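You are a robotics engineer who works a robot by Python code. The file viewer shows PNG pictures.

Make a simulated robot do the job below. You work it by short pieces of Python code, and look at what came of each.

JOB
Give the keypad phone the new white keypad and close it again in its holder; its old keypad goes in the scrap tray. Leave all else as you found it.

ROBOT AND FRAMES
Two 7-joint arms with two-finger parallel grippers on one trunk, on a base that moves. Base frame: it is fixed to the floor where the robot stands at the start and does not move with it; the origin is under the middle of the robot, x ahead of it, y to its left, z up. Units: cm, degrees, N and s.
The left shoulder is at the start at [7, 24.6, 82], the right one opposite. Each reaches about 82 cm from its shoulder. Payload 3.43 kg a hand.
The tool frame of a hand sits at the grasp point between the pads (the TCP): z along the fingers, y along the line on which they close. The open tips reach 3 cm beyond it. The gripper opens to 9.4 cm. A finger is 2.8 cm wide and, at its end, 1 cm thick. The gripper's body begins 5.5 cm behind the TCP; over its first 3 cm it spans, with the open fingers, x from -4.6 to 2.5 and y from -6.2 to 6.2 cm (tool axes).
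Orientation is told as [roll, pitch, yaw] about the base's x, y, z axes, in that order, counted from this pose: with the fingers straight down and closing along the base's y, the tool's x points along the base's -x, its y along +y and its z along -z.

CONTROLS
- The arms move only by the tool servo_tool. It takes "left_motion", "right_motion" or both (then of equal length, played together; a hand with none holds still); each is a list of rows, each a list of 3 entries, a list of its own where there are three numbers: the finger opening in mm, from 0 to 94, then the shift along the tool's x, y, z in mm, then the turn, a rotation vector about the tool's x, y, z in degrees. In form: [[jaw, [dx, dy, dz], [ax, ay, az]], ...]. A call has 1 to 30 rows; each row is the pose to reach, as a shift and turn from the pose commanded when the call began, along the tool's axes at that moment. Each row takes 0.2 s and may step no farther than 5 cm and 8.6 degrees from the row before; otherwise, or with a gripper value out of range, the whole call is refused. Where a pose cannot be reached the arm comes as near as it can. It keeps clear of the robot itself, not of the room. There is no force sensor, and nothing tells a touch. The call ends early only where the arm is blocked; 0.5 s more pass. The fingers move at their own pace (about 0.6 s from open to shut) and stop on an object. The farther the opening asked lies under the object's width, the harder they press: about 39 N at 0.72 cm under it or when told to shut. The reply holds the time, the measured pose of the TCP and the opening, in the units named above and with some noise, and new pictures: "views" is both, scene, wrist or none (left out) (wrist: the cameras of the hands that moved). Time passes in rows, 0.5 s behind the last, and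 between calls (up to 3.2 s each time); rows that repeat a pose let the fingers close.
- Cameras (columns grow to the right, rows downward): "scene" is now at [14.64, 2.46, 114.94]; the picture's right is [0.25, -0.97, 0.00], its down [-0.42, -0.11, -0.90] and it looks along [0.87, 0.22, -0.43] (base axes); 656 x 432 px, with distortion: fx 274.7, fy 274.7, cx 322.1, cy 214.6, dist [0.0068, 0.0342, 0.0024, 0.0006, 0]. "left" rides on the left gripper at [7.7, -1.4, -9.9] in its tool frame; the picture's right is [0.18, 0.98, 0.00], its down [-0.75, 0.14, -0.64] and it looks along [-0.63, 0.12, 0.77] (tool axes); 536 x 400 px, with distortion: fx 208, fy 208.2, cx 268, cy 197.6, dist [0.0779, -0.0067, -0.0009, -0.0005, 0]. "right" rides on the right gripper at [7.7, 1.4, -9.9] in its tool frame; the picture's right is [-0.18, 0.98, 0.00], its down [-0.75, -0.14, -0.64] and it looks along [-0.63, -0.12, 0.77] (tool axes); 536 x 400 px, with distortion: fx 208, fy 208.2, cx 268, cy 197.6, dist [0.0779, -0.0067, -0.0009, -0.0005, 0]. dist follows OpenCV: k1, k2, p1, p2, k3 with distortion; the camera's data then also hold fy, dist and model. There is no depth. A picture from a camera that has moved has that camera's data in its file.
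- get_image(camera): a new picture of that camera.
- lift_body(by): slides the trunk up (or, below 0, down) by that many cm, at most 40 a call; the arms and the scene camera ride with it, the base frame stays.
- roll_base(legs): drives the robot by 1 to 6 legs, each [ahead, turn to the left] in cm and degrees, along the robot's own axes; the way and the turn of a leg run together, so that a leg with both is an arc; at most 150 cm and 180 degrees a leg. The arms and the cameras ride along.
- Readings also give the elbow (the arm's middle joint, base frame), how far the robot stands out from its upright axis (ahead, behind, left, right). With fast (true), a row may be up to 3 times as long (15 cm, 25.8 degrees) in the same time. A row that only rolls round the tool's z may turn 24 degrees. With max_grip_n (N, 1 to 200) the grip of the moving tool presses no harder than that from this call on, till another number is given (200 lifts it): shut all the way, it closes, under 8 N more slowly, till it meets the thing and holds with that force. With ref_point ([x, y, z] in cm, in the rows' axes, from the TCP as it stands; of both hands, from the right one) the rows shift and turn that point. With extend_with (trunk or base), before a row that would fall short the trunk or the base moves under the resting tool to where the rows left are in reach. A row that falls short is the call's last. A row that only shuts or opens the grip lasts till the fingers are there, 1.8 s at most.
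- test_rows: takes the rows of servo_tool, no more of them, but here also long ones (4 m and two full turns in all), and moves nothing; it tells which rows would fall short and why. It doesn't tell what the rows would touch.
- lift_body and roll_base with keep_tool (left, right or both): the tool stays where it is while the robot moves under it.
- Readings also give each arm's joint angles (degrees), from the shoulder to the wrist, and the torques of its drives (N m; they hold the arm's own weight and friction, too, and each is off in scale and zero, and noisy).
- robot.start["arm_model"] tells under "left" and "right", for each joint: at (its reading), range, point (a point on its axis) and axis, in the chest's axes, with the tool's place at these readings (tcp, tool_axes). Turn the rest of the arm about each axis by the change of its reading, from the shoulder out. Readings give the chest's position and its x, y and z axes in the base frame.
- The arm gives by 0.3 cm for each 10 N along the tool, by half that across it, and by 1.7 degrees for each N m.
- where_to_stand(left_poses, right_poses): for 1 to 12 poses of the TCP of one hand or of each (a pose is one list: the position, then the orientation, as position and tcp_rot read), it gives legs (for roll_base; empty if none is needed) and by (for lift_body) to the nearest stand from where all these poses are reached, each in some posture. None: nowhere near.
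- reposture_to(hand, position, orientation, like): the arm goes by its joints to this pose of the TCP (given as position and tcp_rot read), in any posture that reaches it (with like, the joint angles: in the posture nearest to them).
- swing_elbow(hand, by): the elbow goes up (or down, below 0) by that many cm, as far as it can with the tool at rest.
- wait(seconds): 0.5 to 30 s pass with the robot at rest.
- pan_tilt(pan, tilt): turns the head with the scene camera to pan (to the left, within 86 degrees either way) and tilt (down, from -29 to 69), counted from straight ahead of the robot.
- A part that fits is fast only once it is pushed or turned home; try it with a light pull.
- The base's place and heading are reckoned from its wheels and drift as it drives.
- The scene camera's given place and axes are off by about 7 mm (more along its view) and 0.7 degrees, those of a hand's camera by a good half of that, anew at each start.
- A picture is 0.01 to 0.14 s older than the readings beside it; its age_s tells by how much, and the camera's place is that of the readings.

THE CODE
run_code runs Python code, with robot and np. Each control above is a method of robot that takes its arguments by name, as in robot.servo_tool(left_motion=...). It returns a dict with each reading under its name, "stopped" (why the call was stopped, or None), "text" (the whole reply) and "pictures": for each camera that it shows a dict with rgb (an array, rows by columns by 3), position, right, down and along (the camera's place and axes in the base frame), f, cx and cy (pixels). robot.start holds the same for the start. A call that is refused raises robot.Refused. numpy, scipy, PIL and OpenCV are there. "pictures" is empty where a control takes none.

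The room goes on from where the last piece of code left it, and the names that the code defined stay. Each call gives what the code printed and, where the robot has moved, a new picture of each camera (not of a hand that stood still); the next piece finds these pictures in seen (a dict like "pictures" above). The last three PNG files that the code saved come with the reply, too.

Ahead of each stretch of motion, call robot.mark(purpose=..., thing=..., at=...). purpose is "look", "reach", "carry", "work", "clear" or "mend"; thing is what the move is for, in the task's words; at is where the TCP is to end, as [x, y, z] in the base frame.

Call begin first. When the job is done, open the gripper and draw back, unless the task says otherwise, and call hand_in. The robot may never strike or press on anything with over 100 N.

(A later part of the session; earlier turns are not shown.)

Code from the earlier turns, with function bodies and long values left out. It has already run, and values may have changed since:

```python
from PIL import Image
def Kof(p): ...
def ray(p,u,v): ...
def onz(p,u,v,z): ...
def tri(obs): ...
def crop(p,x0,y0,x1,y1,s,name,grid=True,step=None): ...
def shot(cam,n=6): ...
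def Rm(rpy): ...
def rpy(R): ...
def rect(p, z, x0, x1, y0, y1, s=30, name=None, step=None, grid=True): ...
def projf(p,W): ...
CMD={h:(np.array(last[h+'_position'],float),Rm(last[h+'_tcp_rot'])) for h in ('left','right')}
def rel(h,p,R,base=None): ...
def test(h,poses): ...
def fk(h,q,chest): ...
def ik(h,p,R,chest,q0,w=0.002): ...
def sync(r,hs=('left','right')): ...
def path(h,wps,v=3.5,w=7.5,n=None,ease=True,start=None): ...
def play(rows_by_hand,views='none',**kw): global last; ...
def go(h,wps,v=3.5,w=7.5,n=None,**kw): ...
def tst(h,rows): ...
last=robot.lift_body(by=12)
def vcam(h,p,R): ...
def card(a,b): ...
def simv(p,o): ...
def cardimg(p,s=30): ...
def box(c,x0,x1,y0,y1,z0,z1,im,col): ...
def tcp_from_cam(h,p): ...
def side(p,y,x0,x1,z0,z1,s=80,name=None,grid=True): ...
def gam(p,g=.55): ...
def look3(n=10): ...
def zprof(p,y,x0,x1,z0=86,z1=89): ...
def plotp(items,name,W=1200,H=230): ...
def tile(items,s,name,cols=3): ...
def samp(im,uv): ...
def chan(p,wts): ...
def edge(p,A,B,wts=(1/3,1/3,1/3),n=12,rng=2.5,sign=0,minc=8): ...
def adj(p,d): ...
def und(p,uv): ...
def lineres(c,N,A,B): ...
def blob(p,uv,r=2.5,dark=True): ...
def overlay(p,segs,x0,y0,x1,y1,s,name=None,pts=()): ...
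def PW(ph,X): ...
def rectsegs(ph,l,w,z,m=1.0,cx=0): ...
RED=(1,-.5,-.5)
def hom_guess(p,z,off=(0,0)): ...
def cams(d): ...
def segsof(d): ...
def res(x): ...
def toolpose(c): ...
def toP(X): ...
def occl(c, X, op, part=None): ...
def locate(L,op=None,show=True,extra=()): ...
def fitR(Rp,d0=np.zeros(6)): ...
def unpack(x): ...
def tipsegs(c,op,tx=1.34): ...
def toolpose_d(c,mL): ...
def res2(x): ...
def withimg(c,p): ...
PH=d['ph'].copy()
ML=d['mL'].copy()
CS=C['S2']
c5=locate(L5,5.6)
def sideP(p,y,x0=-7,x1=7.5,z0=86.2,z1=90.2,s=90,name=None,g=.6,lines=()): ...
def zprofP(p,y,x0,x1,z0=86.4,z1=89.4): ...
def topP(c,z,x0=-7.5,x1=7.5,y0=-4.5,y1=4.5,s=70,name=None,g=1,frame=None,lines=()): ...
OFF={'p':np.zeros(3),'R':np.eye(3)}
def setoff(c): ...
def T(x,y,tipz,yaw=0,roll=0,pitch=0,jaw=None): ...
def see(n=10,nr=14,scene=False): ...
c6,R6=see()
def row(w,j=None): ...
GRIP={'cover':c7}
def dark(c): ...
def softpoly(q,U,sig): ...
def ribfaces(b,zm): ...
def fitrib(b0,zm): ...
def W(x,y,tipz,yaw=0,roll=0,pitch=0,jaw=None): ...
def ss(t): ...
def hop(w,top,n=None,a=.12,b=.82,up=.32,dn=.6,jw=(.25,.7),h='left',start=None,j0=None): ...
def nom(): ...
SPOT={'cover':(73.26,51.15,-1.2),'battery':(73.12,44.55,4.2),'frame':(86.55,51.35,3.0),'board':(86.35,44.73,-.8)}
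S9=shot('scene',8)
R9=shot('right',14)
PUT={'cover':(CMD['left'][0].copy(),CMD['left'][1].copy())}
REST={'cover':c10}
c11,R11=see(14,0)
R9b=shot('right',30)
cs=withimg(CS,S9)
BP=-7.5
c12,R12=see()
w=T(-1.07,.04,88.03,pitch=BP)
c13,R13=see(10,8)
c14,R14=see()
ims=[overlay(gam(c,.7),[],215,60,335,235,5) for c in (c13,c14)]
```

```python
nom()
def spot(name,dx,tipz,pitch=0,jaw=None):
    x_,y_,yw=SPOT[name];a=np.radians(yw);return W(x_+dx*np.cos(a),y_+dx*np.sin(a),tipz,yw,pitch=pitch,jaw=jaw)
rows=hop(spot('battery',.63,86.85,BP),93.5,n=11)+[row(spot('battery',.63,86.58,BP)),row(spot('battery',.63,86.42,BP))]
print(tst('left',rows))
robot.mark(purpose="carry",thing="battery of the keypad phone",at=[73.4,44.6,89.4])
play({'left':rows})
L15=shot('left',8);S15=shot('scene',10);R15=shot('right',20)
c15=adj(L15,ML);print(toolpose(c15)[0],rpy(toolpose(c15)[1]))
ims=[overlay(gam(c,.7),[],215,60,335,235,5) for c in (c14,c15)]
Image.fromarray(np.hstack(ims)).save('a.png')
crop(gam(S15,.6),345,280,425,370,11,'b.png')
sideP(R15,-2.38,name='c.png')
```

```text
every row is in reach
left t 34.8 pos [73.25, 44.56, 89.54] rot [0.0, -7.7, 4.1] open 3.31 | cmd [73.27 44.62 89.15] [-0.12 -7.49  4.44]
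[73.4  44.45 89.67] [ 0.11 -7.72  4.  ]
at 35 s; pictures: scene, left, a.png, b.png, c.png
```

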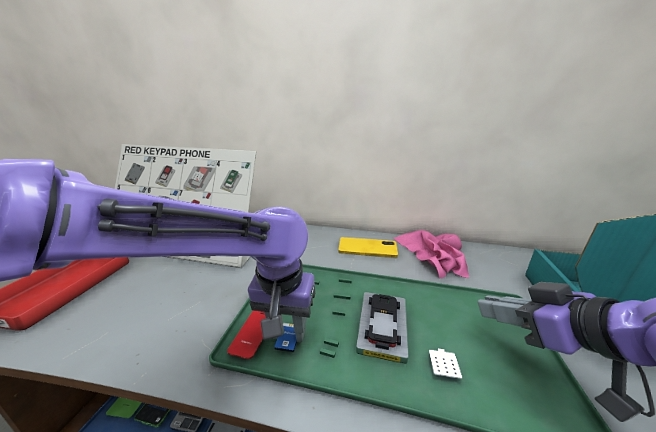

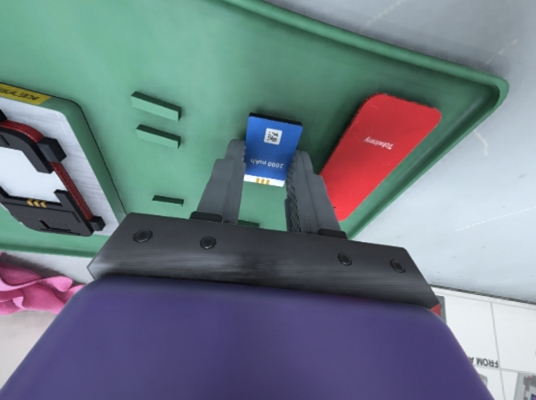

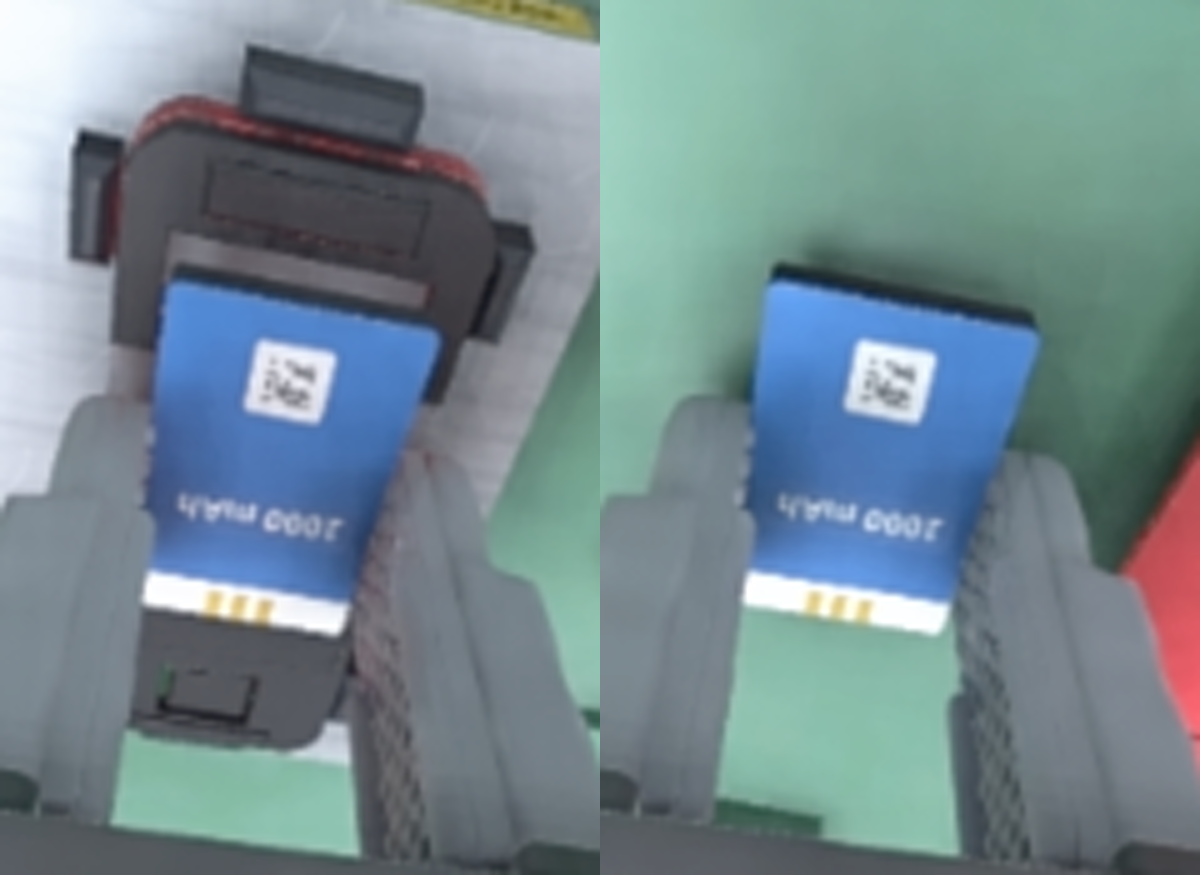

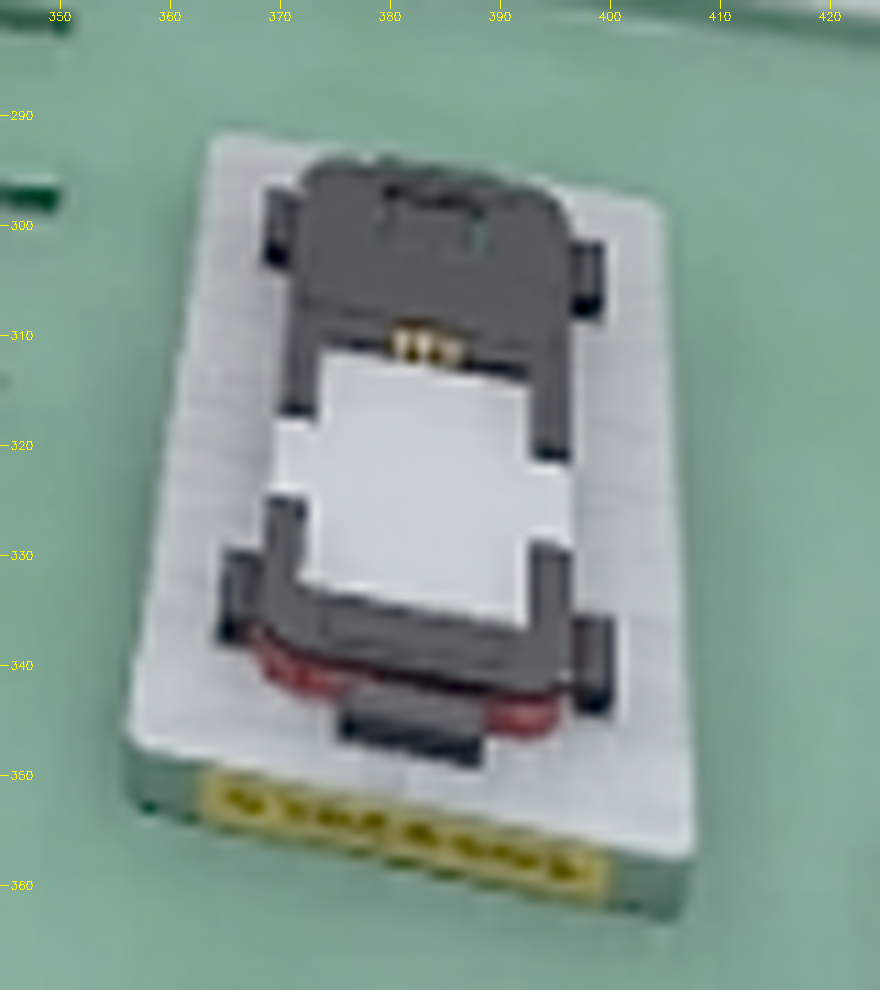

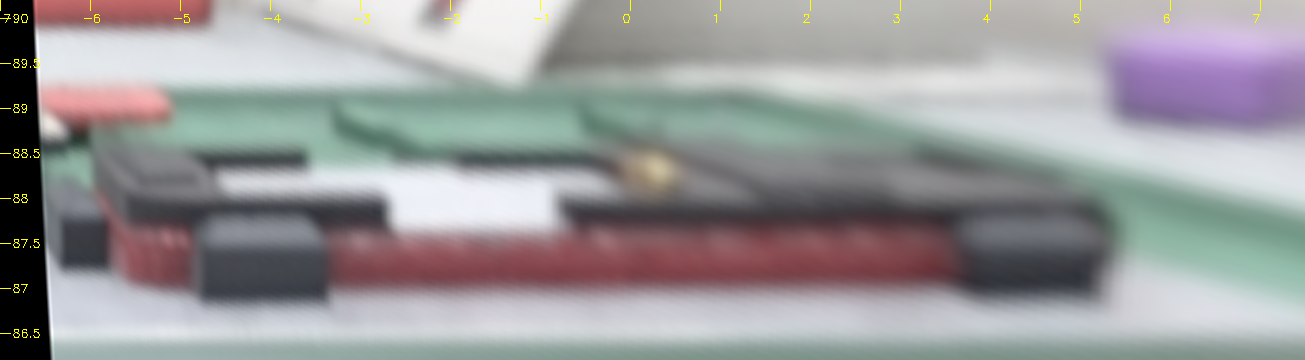

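```python
robot.mark(purpose="clear",thing="battery of the keypad phone",at=[73.4,44.6,89.5])
p_,R_=CMD['left'];PUT['battery']=(p_+[0,0,.2],R_.copy())
play({'left':[(p_+[0,0,.2],R_,42)]})
L16=shot('left',10);c16=adj(L16,ML);REST['battery']=c16;print(toolpose(c16)[0])
robot.mark(purpose="reach",thing="inner frame of the keypad phone",at=[81.1,28.35,91.2])
play({'left':hop(T(.6,.02,88.5,jaw=56),93.5,n=12,dn=.62)})
c17,R17=see(14,0)
ims=[overlay(gam(c,.7),[],215,60,335,235,5) for c in (c15,c16)]
Image.fromarray(np.hstack(ims)).save('a.png')
topP(c17,87.97,name='b.png',g=.55,s=80)
```

```text
left t 35.6 pos [73.24, 44.56, 89.57] rot [0.1, -7.6, 4.6] open 4.2 | cmd [73.27 44.62 89.35] [-0.12 -7.49  4.44]
[73.31 44.62 89.65]
left t 38.6 pos [81.19, 28.49, 91.35] rot [-0.1, 0.0, 0.9] open 5.64 | cmd [81.02 28.42 91.26] [-0.12  0.    0.87]
located: tcp(phone frame) [0.701, 0.064, 91.499] tipz 88.498 tip xy [0.694, 0.068] rpy [0.08 0.13 0.63] | n 36 med 0.04 corr [-0.01  0.   -0.14  0.04 -0.02  0.01]
at 39 s; pictures: scene, left, a.png, b.png
```

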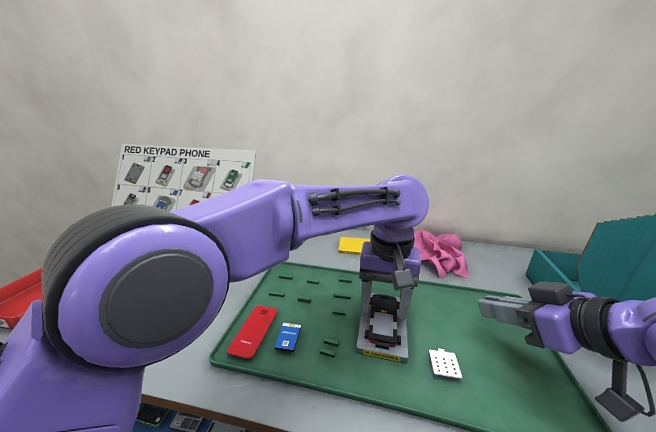

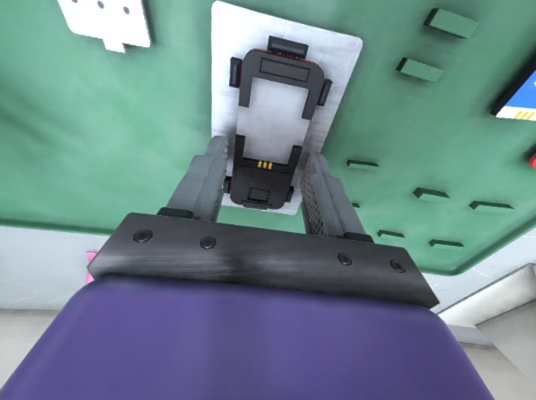

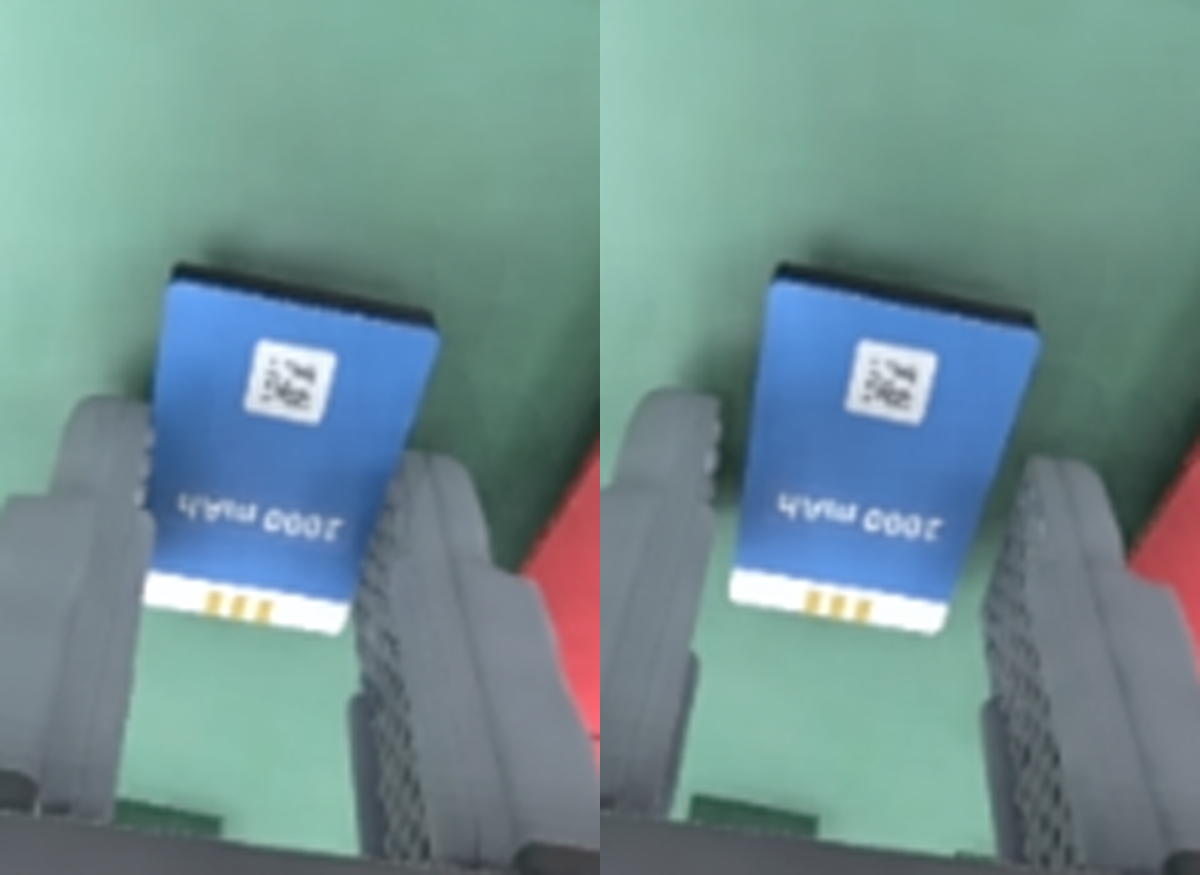

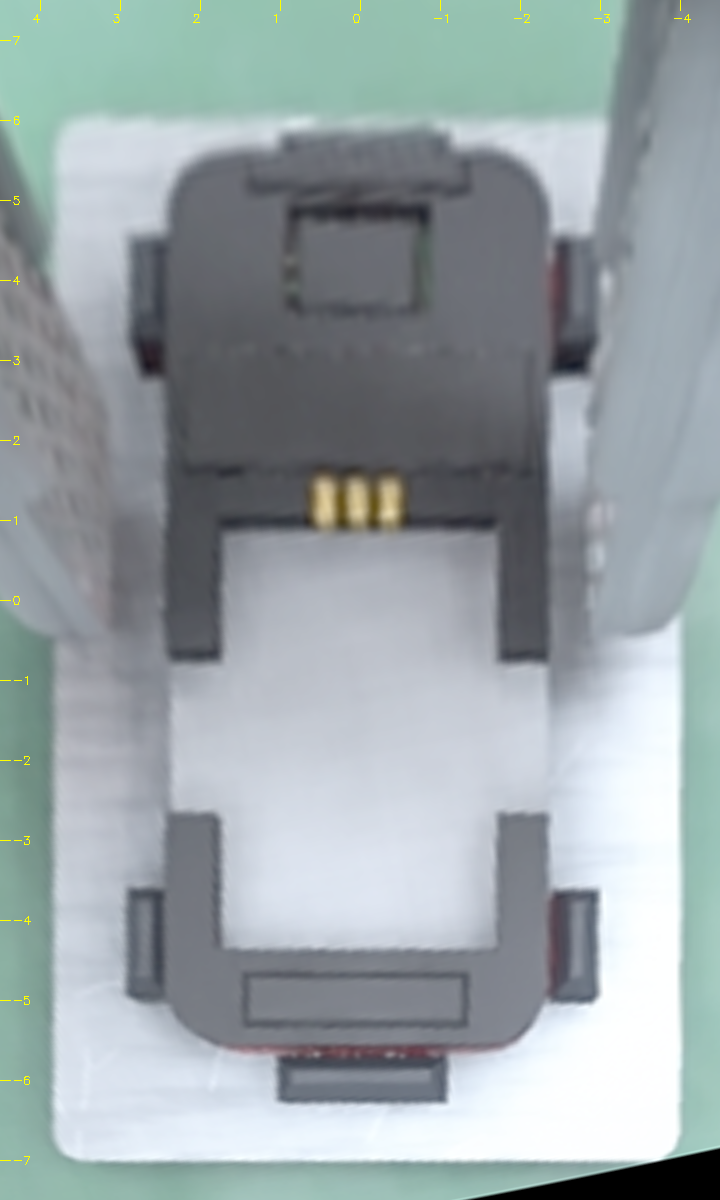

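```python
setoff(c17);print(OFF['p']);FRAME0=c17
play({'left':[row(T(.6,.03,88.05)),row(T(.6,.03,87.72))]})
c18,R18=see()
sideP(R18,-2.38,name='a.png',lines=(87.67,88.0))
```

```text
[-0.19  0.   -0.24]
left t 39.4 pos [81.12, 28.53, 90.56] rot [-0.1, 0.0, 0.9] open 5.64 | cmd [80.92 28.38 90.48] [-0.2  -0.13  0.88]
located: tcp(phone frame) [0.7, 0.139, 90.693] tipz 87.693 tip xy [0.698, 0.14] rpy [0.04 0.05 0.69] | n 35 med 0.04 corr [-0.01  0.06 -0.08  0.03 -0.03  0.04]
at 39 s; pictures: scene, left, a.png
```

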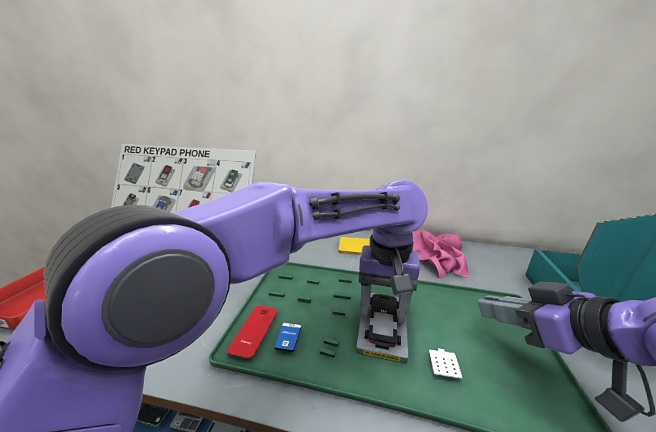

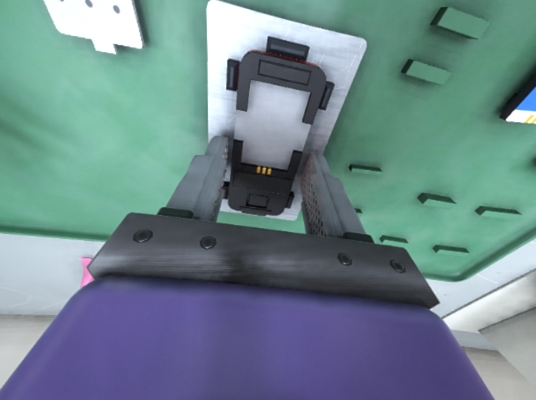

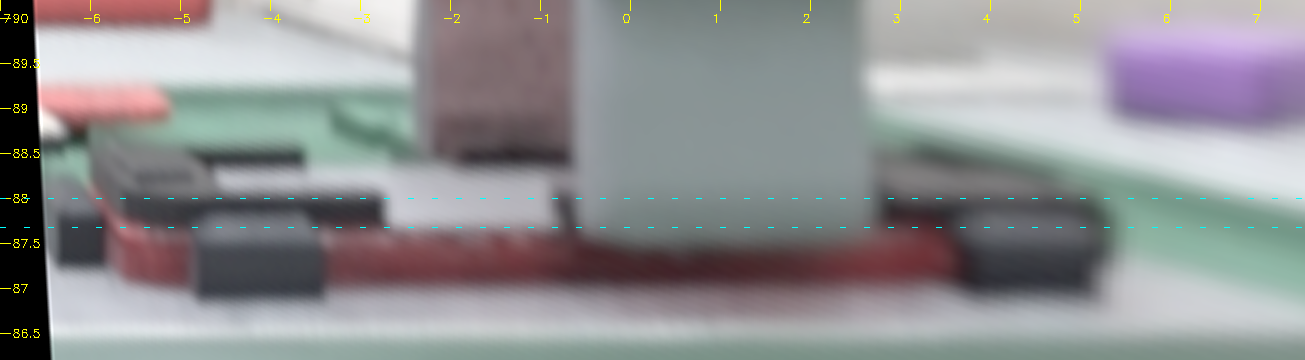

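```python
setoff(c18)
w=T(.7,.03,87.74)
play({'left':[row(w,56),row(w,0)]},max_grip_n=18)
c19,R19=see(10,8);GRIP['frame']=c19
if 4.5<last['left_opening']<4.8 and (c19['tool'][0][2]-3)>87.68:
    robot.mark(purpose="work",thing="inner frame of the keypad phone",at=[81.2,28.35,91.9])
    play({'left':path('left',[T(.7,.03,88.9)],n=5,ease=False)})
c20,R20=see()
sideP(R20,-2.38,name='a.png',lines=(87.67,88.0))
ims=[overlay(gam(c,.6),[],215,30,345,235,5) for c in (c19,c20)]
Image.fromarray(np.hstack(ims)).save('b.png')
```

```text
left t 40.6 pos [81.12, 28.39, 90.55] rot [-0.3, 0.0, 0.8] open 4.73 | cmd [80.92 28.27 90.53] [-0.24 -0.17  0.84]
located: tcp(phone frame) [0.633, 0.028, 90.751] tipz 87.752 tip xy [0.638, 0.014] rpy [-0.27 -0.1   0.67] | n 38 med 0.05 corr [-0.03  0.01 -0.05  0.03 -0.09  0.06]
left t 42.0 pos [81.13, 28.39, 91.74] rot [-0.3, 0.0, 0.8] open 4.73 | cmd [80.92 28.27 91.69] [-0.24 -0.17  0.84]
located: tcp(phone frame) [0.58, -0.073, 91.937] tipz 88.937 tip xy [0.582, -0.084] rpy [-0.22 -0.05  0.61] | n 40 med 0.04 corr [-0.15 -0.21  0.04  0.05  0.01 -0.06]
at 42 s; pictures: scene, left, a.png, b.png
```

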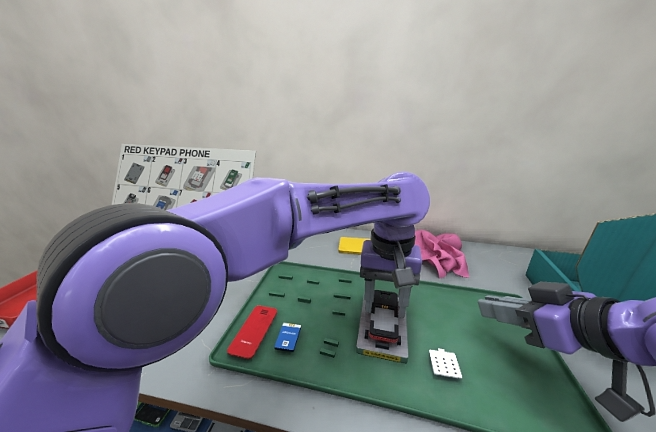

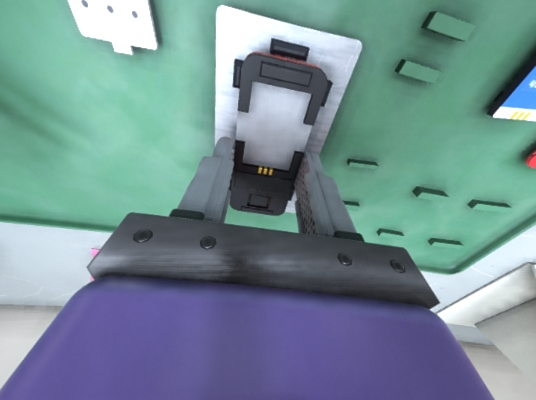

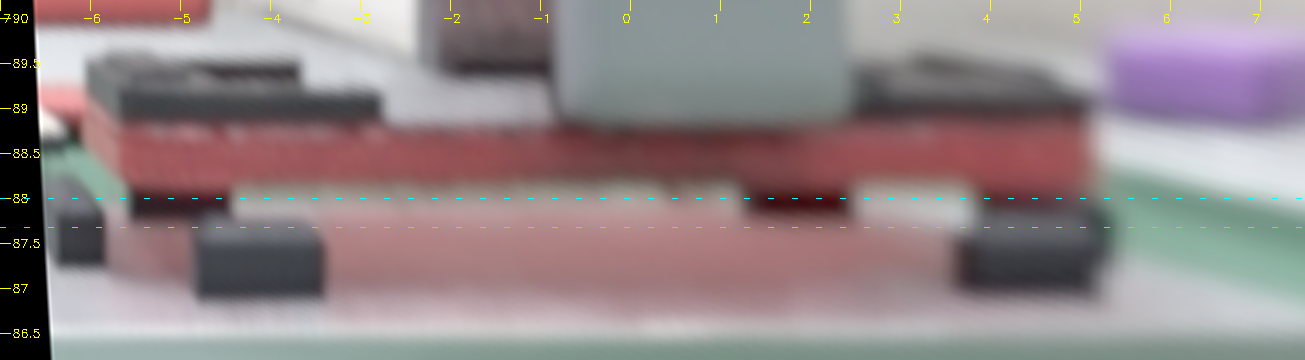

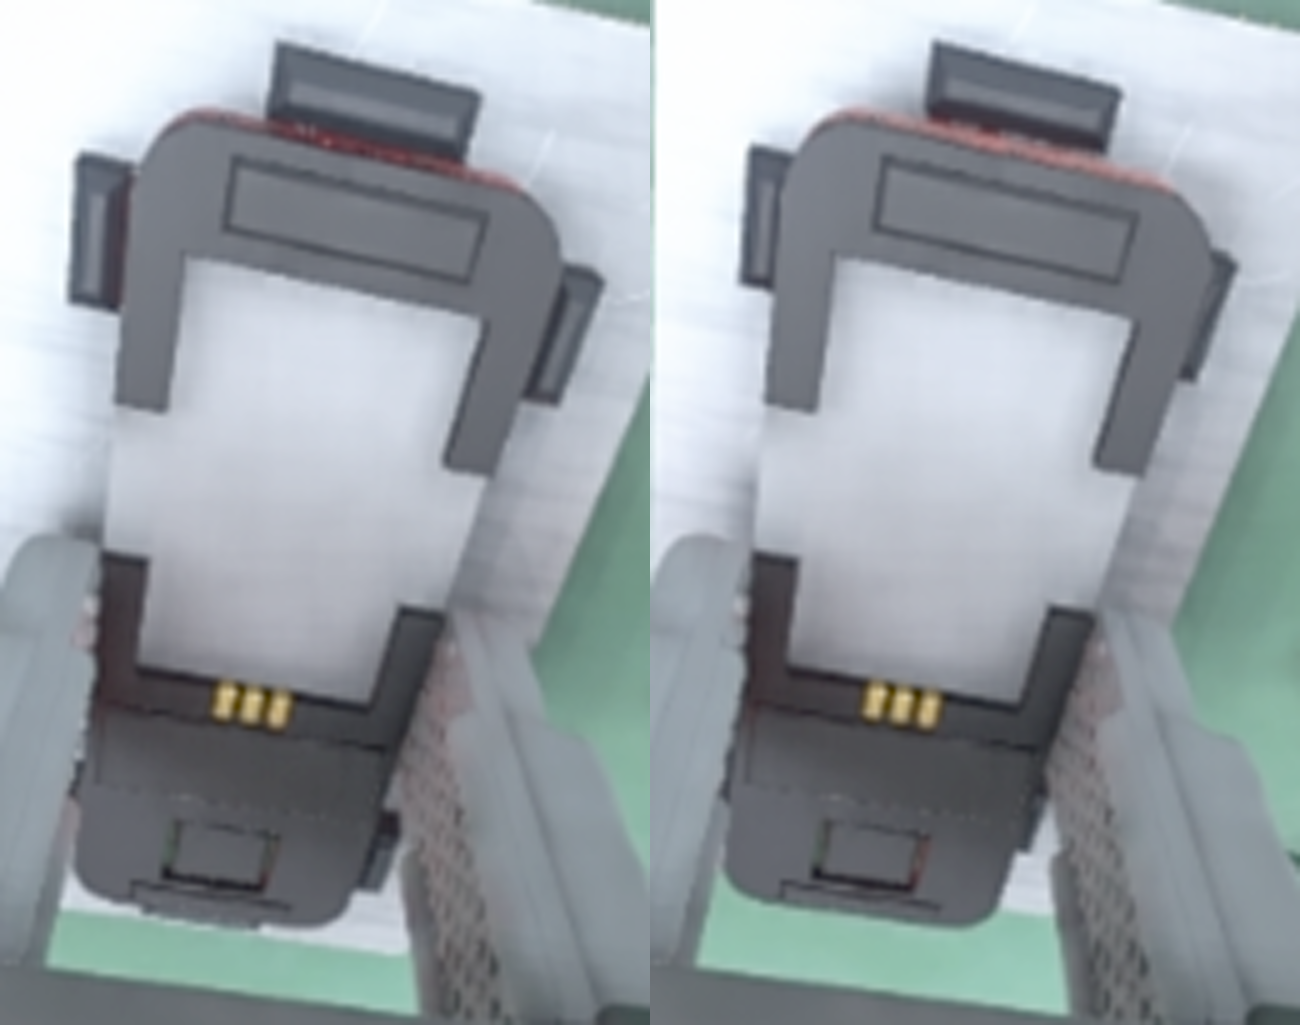

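```python
robot.mark(purpose="mend",thing="keypad phone back into its holder",at=[81.15,28.36,90.7])
setoff(c20)
play({'left':[row(T(.638,.014,88.75,roll=-.15,pitch=-.05)),row(T(.638,.014,88.55,roll=-.15,pitch=-.05))]})
c21,R21=see()
sideP(R21,-2.38,name='a.png',lines=(87.67,88.0))
def wid(c,z,xs,yw,wts=(1/3,1/3,1/3)):
    out=[]
    for s in (-1,1):
        e=edge(c,*PW(PH,[[xs[0],s*yw,z],[xs[1],s*yw,z]]),wts,n=4,rng=2)
        out.append(np.mean([toP(onz(c,*q,z))[1] for q in e]) if len(e) else np.nan)
    return np.round(out,3)
for c in (c17,c18): print('frame',wid(c,87.97,(-3.4,-2.8),2.4),wid(c,87.97,(-.5,1.4),2.4),'bay',wid(c,87.97,(-4.2,-2.8),1.74))
for c in (c5,c6): print('cover',wid(c,88.35,(-3.4,-2.0),2.42),wid(c,88.35,(-3.4,-2.0),2.42,RED))
print('battery',wid(c11,88.17,(-4,-.5),1.72,(0,0,1)),wid(c12,88.17,(-4,-.5),1.72,(0,0,1)))
```

```text
left t 42.9 pos [81.15, 28.4, 91.43] rot [-0.3, 0.0, 0.8] open 4.73 | cmd [80.98 28.37 91.3 ] [-0.17 -0.17  0.88]
located: tcp(phone frame) [0.59, -0.019, 91.54] tipz 88.540 tip xy [0.592, -0.035] rpy [-0.31 -0.04  0.67] | n 34 med 0.05 corr [ 0.05 -0.06 -0.05  0.03 -0.01  0.05]
frame [-2.36  2.45] [-2.37  2.44] bay [-1.7   1.72]
frame [-2.37  2.45] [-2.37  2.44] bay [-1.69  1.72]
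cover [-2.4  nan] [-2.41  2.41]
cover [-2.4   2.42] [-2.4   2.42]
battery [-1.67  1.77] [-1.67  1.77]
at 43 s; pictures: scene, left, a.png
```

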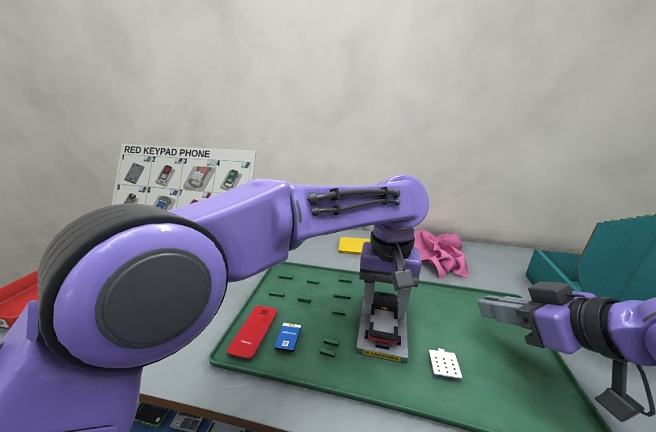

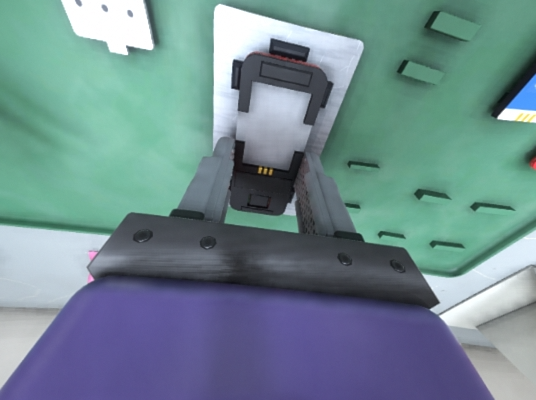

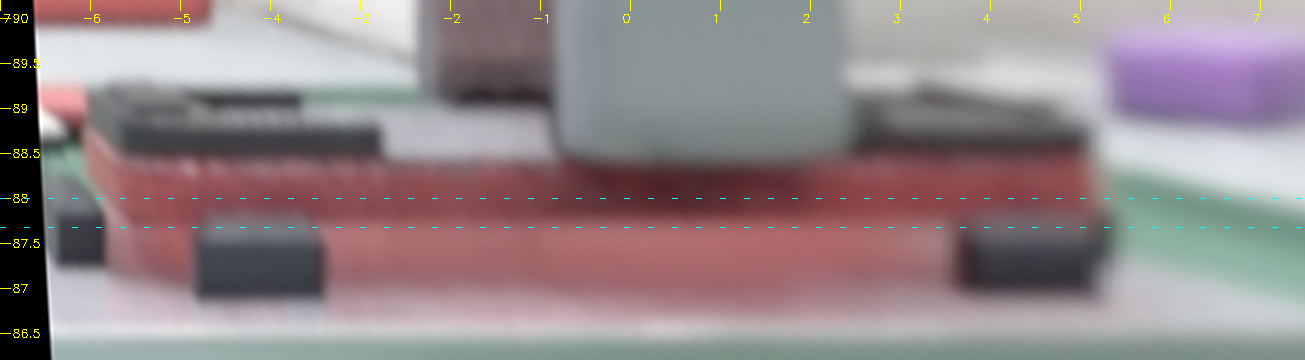

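```python
setoff(c21)
kw=dict(roll=-.25,pitch=-.05)
play({'left':[row(T(.62,.0,z,**kw)) for z in (88.3,88.05,87.8,87.6,87.45)]})
print(last['left_joint torques'])
c22,R22=see()
sideP(R22,-2.38,name='a.png',lines=(87.67,88.0))
plotp([(str(xx),zprofP(R9,-2.38,*xx)[0],[zprofP(R22,-2.38,*xx)[1],zprofP(R19,-2.38,*xx)[1]]) for xx in [(-3.3,-2.9),(-.3,2),(2.9,3.4)]],'b.png')
ims=[overlay(gam(c,.6),[],215,30,345,235,5) for c in (c19,c22)]
Image.fromarray(np.hstack(ims)).save('c.png')
```

```text
left t 44.2 pos [81.14, 28.39, 90.52] rot [-0.4, -0.2, 0.7] open 4.73 | cmd [81.   28.4  90.21] [-0.11 -0.19  0.85]
[13.56, 5.82, 0.3, -5.04, -0.34, -0.4, 0.06]
located: tcp(phone frame) [0.593, 0.042, 90.749] tipz 87.749 tip xy [0.598, 0.026] rpy [-0.3  -0.1   0.57] | n 38 med 0.03 corr [ 0.03 -0.1   0.01  0.04 -0.02  0.05]
at 44 s; pictures: scene, left, a.png, b.png, c.png
```

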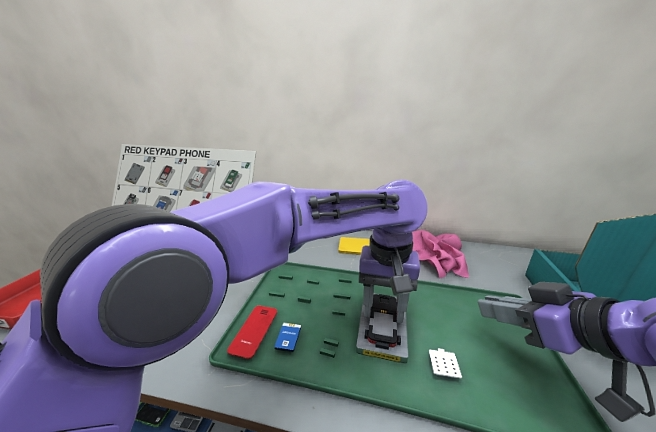

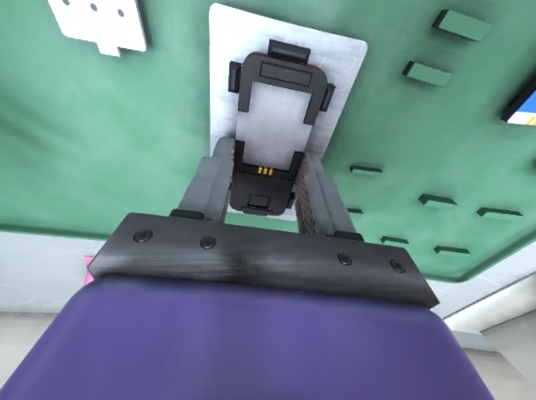

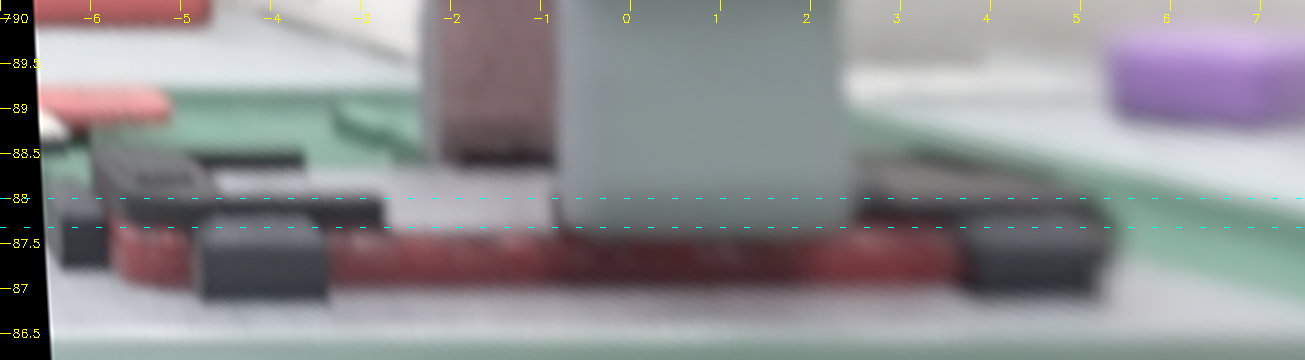

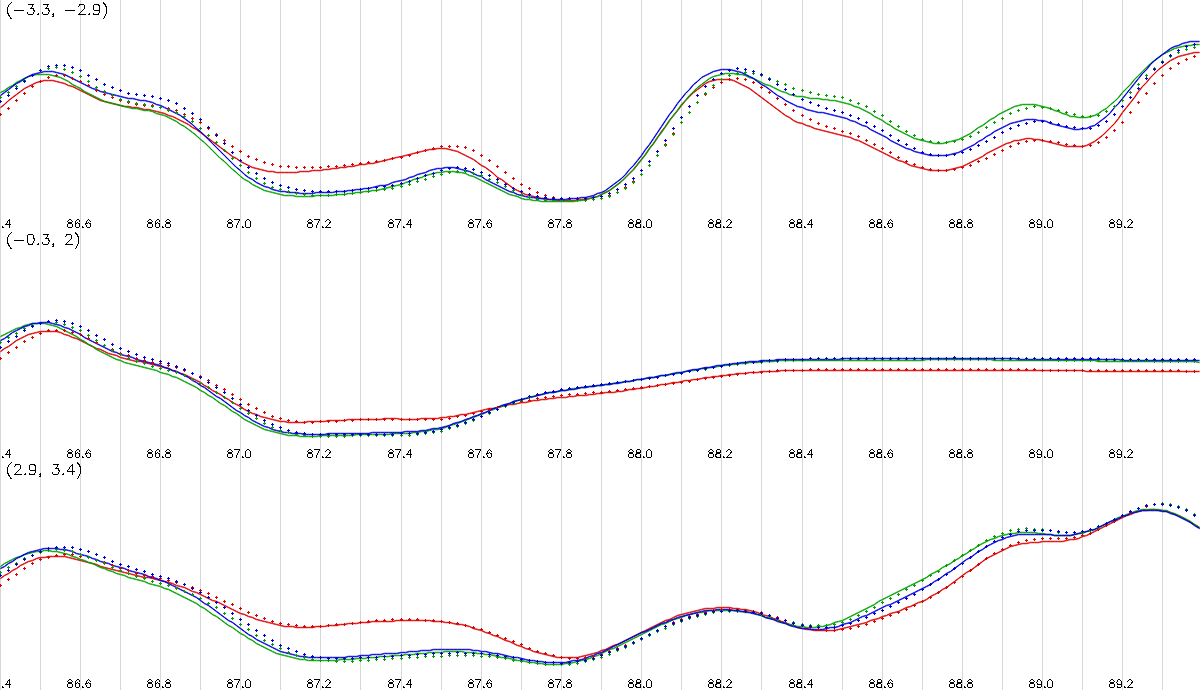

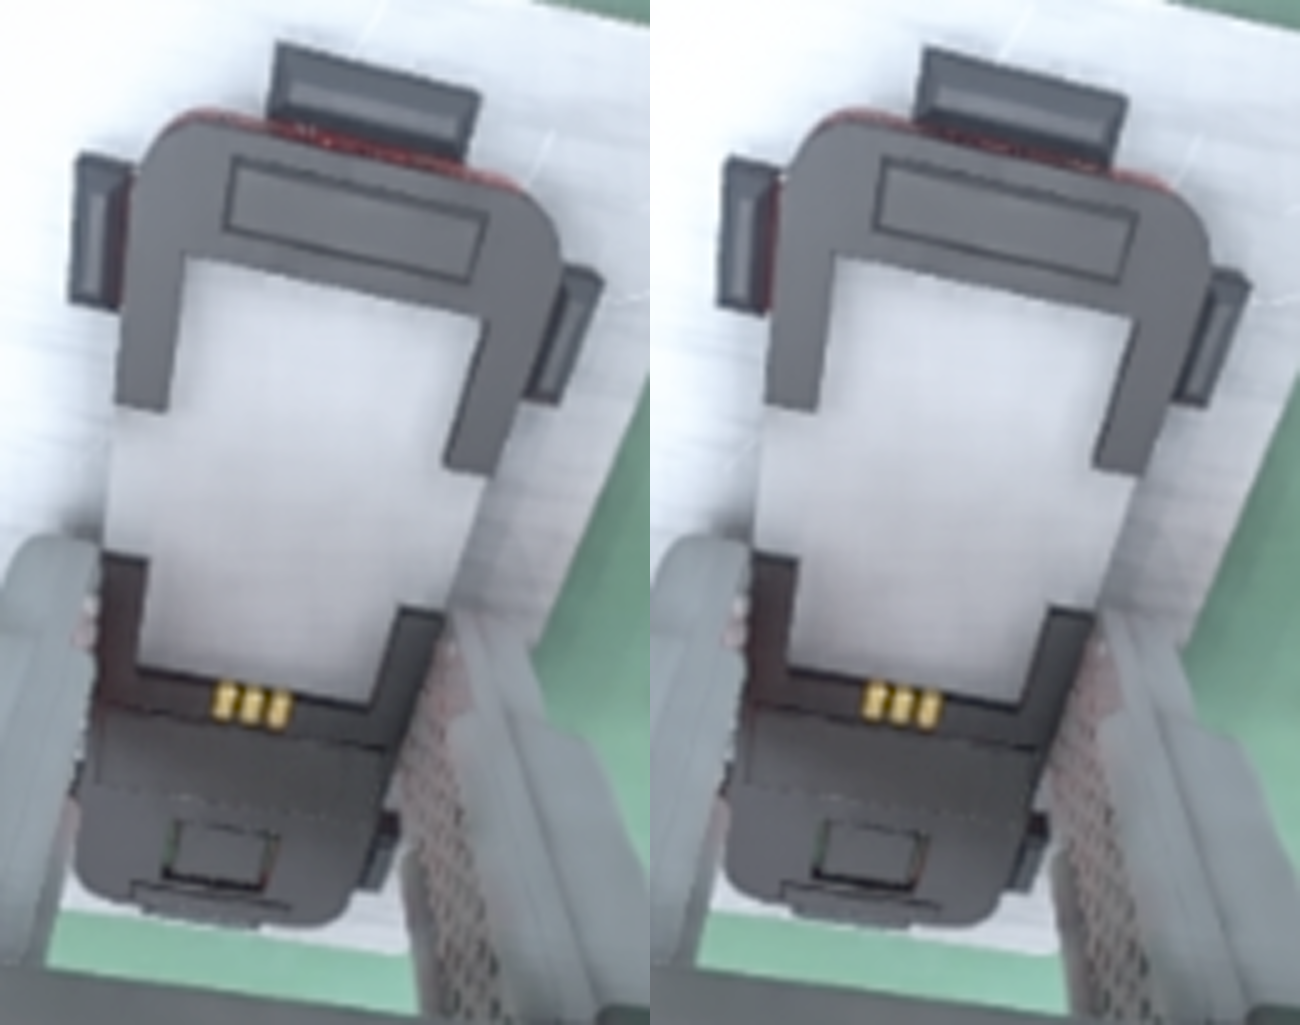

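```python
def jac(h,r):
    q=np.array(r[h+'_joint angles'],float);ch=np.array(r['chest position']);f=lambda q:(lambda a:a[0]+a[1]@[0,0,3])(fk(h,q,ch))
    return np.stack([(f(q+np.eye(7)[i]*.01)-f(q-np.eye(7)[i]*.01))/np.radians(.02)/100 for i in range(7)],1)
TB=np.array([15.75,6.8,.6,-8.55,-.08,-.03,.06])
def force(r,tb=None):
    J=jac('left',r);dt=np.array(r['left_joint torques'])-(TB if tb is None else tb);w=1/np.array([.6,.6,.3,.3,.08,.08,.05])
    F=np.linalg.lstsq(np.vstack([J.T*w[:,None],np.diag([1/10,1/10,1/50])]),np.r_[dt*w,0,0,0],rcond=None)[0]
    return F   # force the hand exerts on the world
print(jac('left',last),force(last))
robot.mark(purpose="work",thing="keypad phone in its holder",at=[81.15,28.36,90.75])
play({'left':[row(T(.62,.0,z,**kw)) for z in (87.3,87.2,87.2,87.5,87.8,87.95)]})
print(last['left_joint torques'],force(last))
c23,R23=see()
plotp([(str(xx),zprofP(R9,-2.38,*xx)[0],[zprofP(R23,-2.38,*xx)[1],zprofP(R19,-2.38,*xx)[1]]) for xx in [(-3.3,-2.9),(-.3,2),(2.9,3.4)]],'b.png')
sideP(R23,-2.38,name='a.png',lines=(87.67,88.0))
```

```text
[[ 0.06  0.14 -0.2  -0.27 -0.11  0.1   0.  ]
 [-0.    0.23 -0.41  0.08 -0.18 -0.16 -0.  ]
 [ 0.47  0.19  0.06 -0.33  0.    0.    0.  ]] [-1.39  1.68 -7.29]
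left t 45.9 pos [81.05, 28.43, 90.73] rot [-0.4, -0.1, 0.8] open 4.73 | cmd [81.   28.4  90.71] [-0.11 -0.19  0.85]
[17.44, 7.77, 0.56, -8.81, -0.45, -0.34, 0.09] [-0.38  1.82  2.47]
located: tcp(phone frame) [0.595, 0.051, 90.821] tipz 87.821 tip xy [0.593, 0.028] rpy [-0.43  0.04  0.57] | n 38 med 0.03 corr [-0.   -0.05 -0.03  0.12 -0.01  0.01]
at 46 s; pictures: scene, b.png, a.png
```

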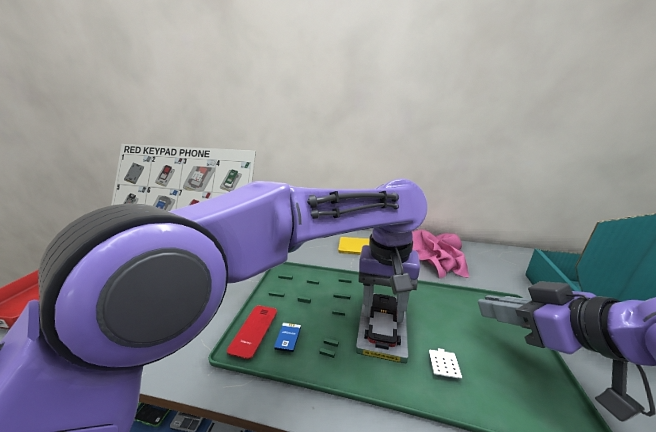

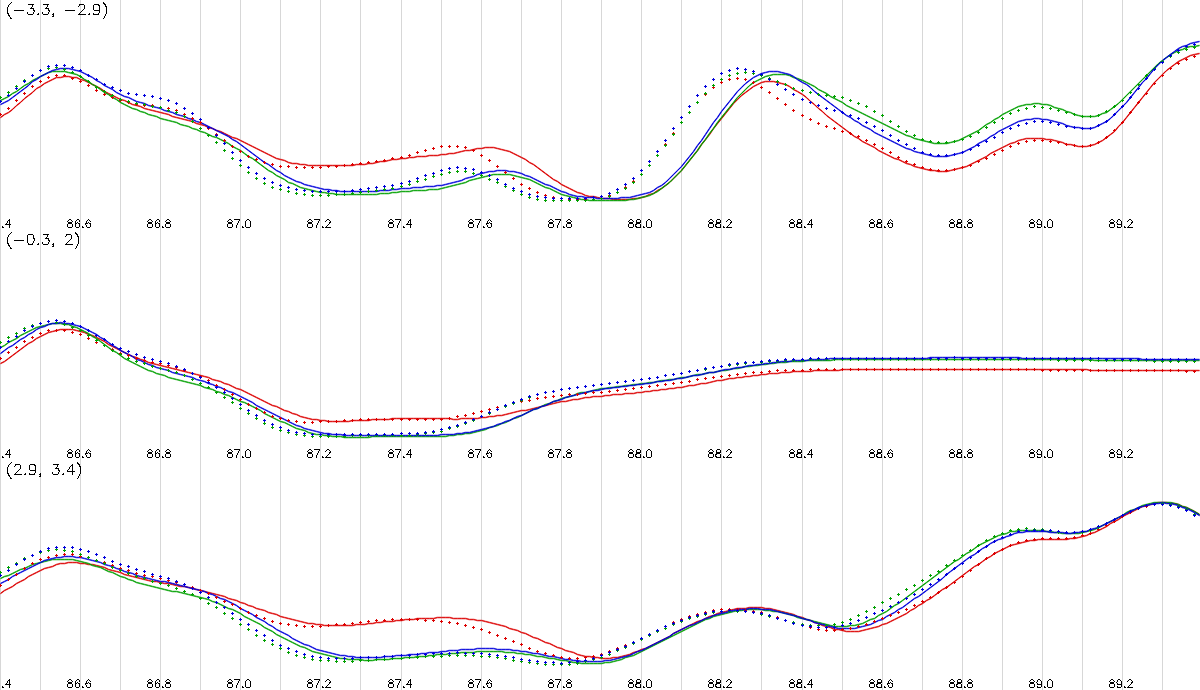

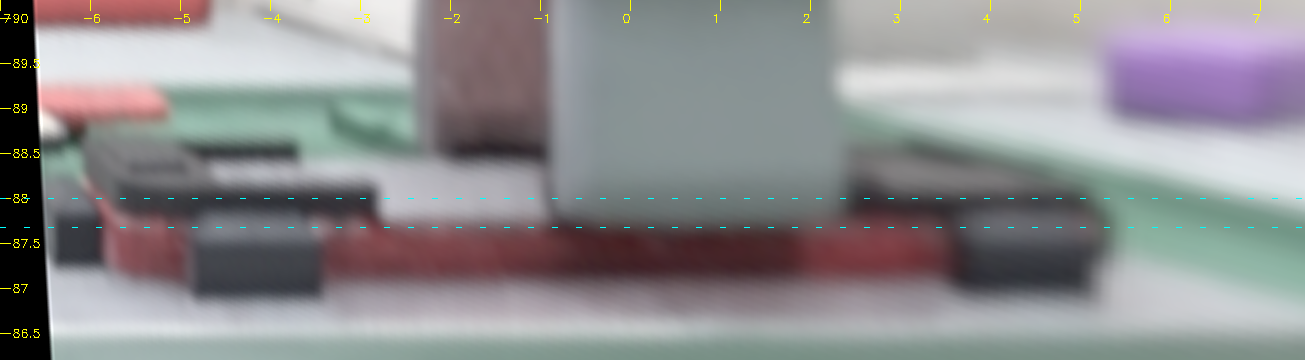

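```python
robot.mark(purpose="work",thing="inner frame of the keypad phone",at=[81.15,28.36,91.2])
play({'left':[row(T(.62,.0,88.2,**kw))]})
print(last['left_joint torques'],force(last))
c24,R24=see()
plotp([(str(xx),zprofP(R9,-2.38,*xx)[0],[zprofP(R24,-2.38,*xx)[1],zprofP(R19,-2.38,*xx)[1]]) for xx in [(-3.3,-2.9),(-.3,2),(2.9,3.4)]],'b.png')
sideP(R24,-2.38,name='a.png',lines=(87.67,88.0),z0=84.5)
```

```text
left t 46.4 pos [81.07, 28.46, 90.99] rot [-0.3, -0.2, 0.9] open 4.73 | cmd [81.   28.4  90.96] [-0.11 -0.19  0.85]
[17.35, 5.91, 1.03, -8.6, -0.09, -0.15, 0.12] [-0.94  0.25  1.59]
located: tcp(phone frame) [0.629, 0.035, 91.135] tipz 88.135 tip xy [0.627, 0.02] rpy [-0.29  0.04  0.66] | n 38 med 0.05 corr [-0.07 -0.03  0.08  0.01 -0.08  0.02]
at 46 s; pictures: scene, left, b.png, a.png
```

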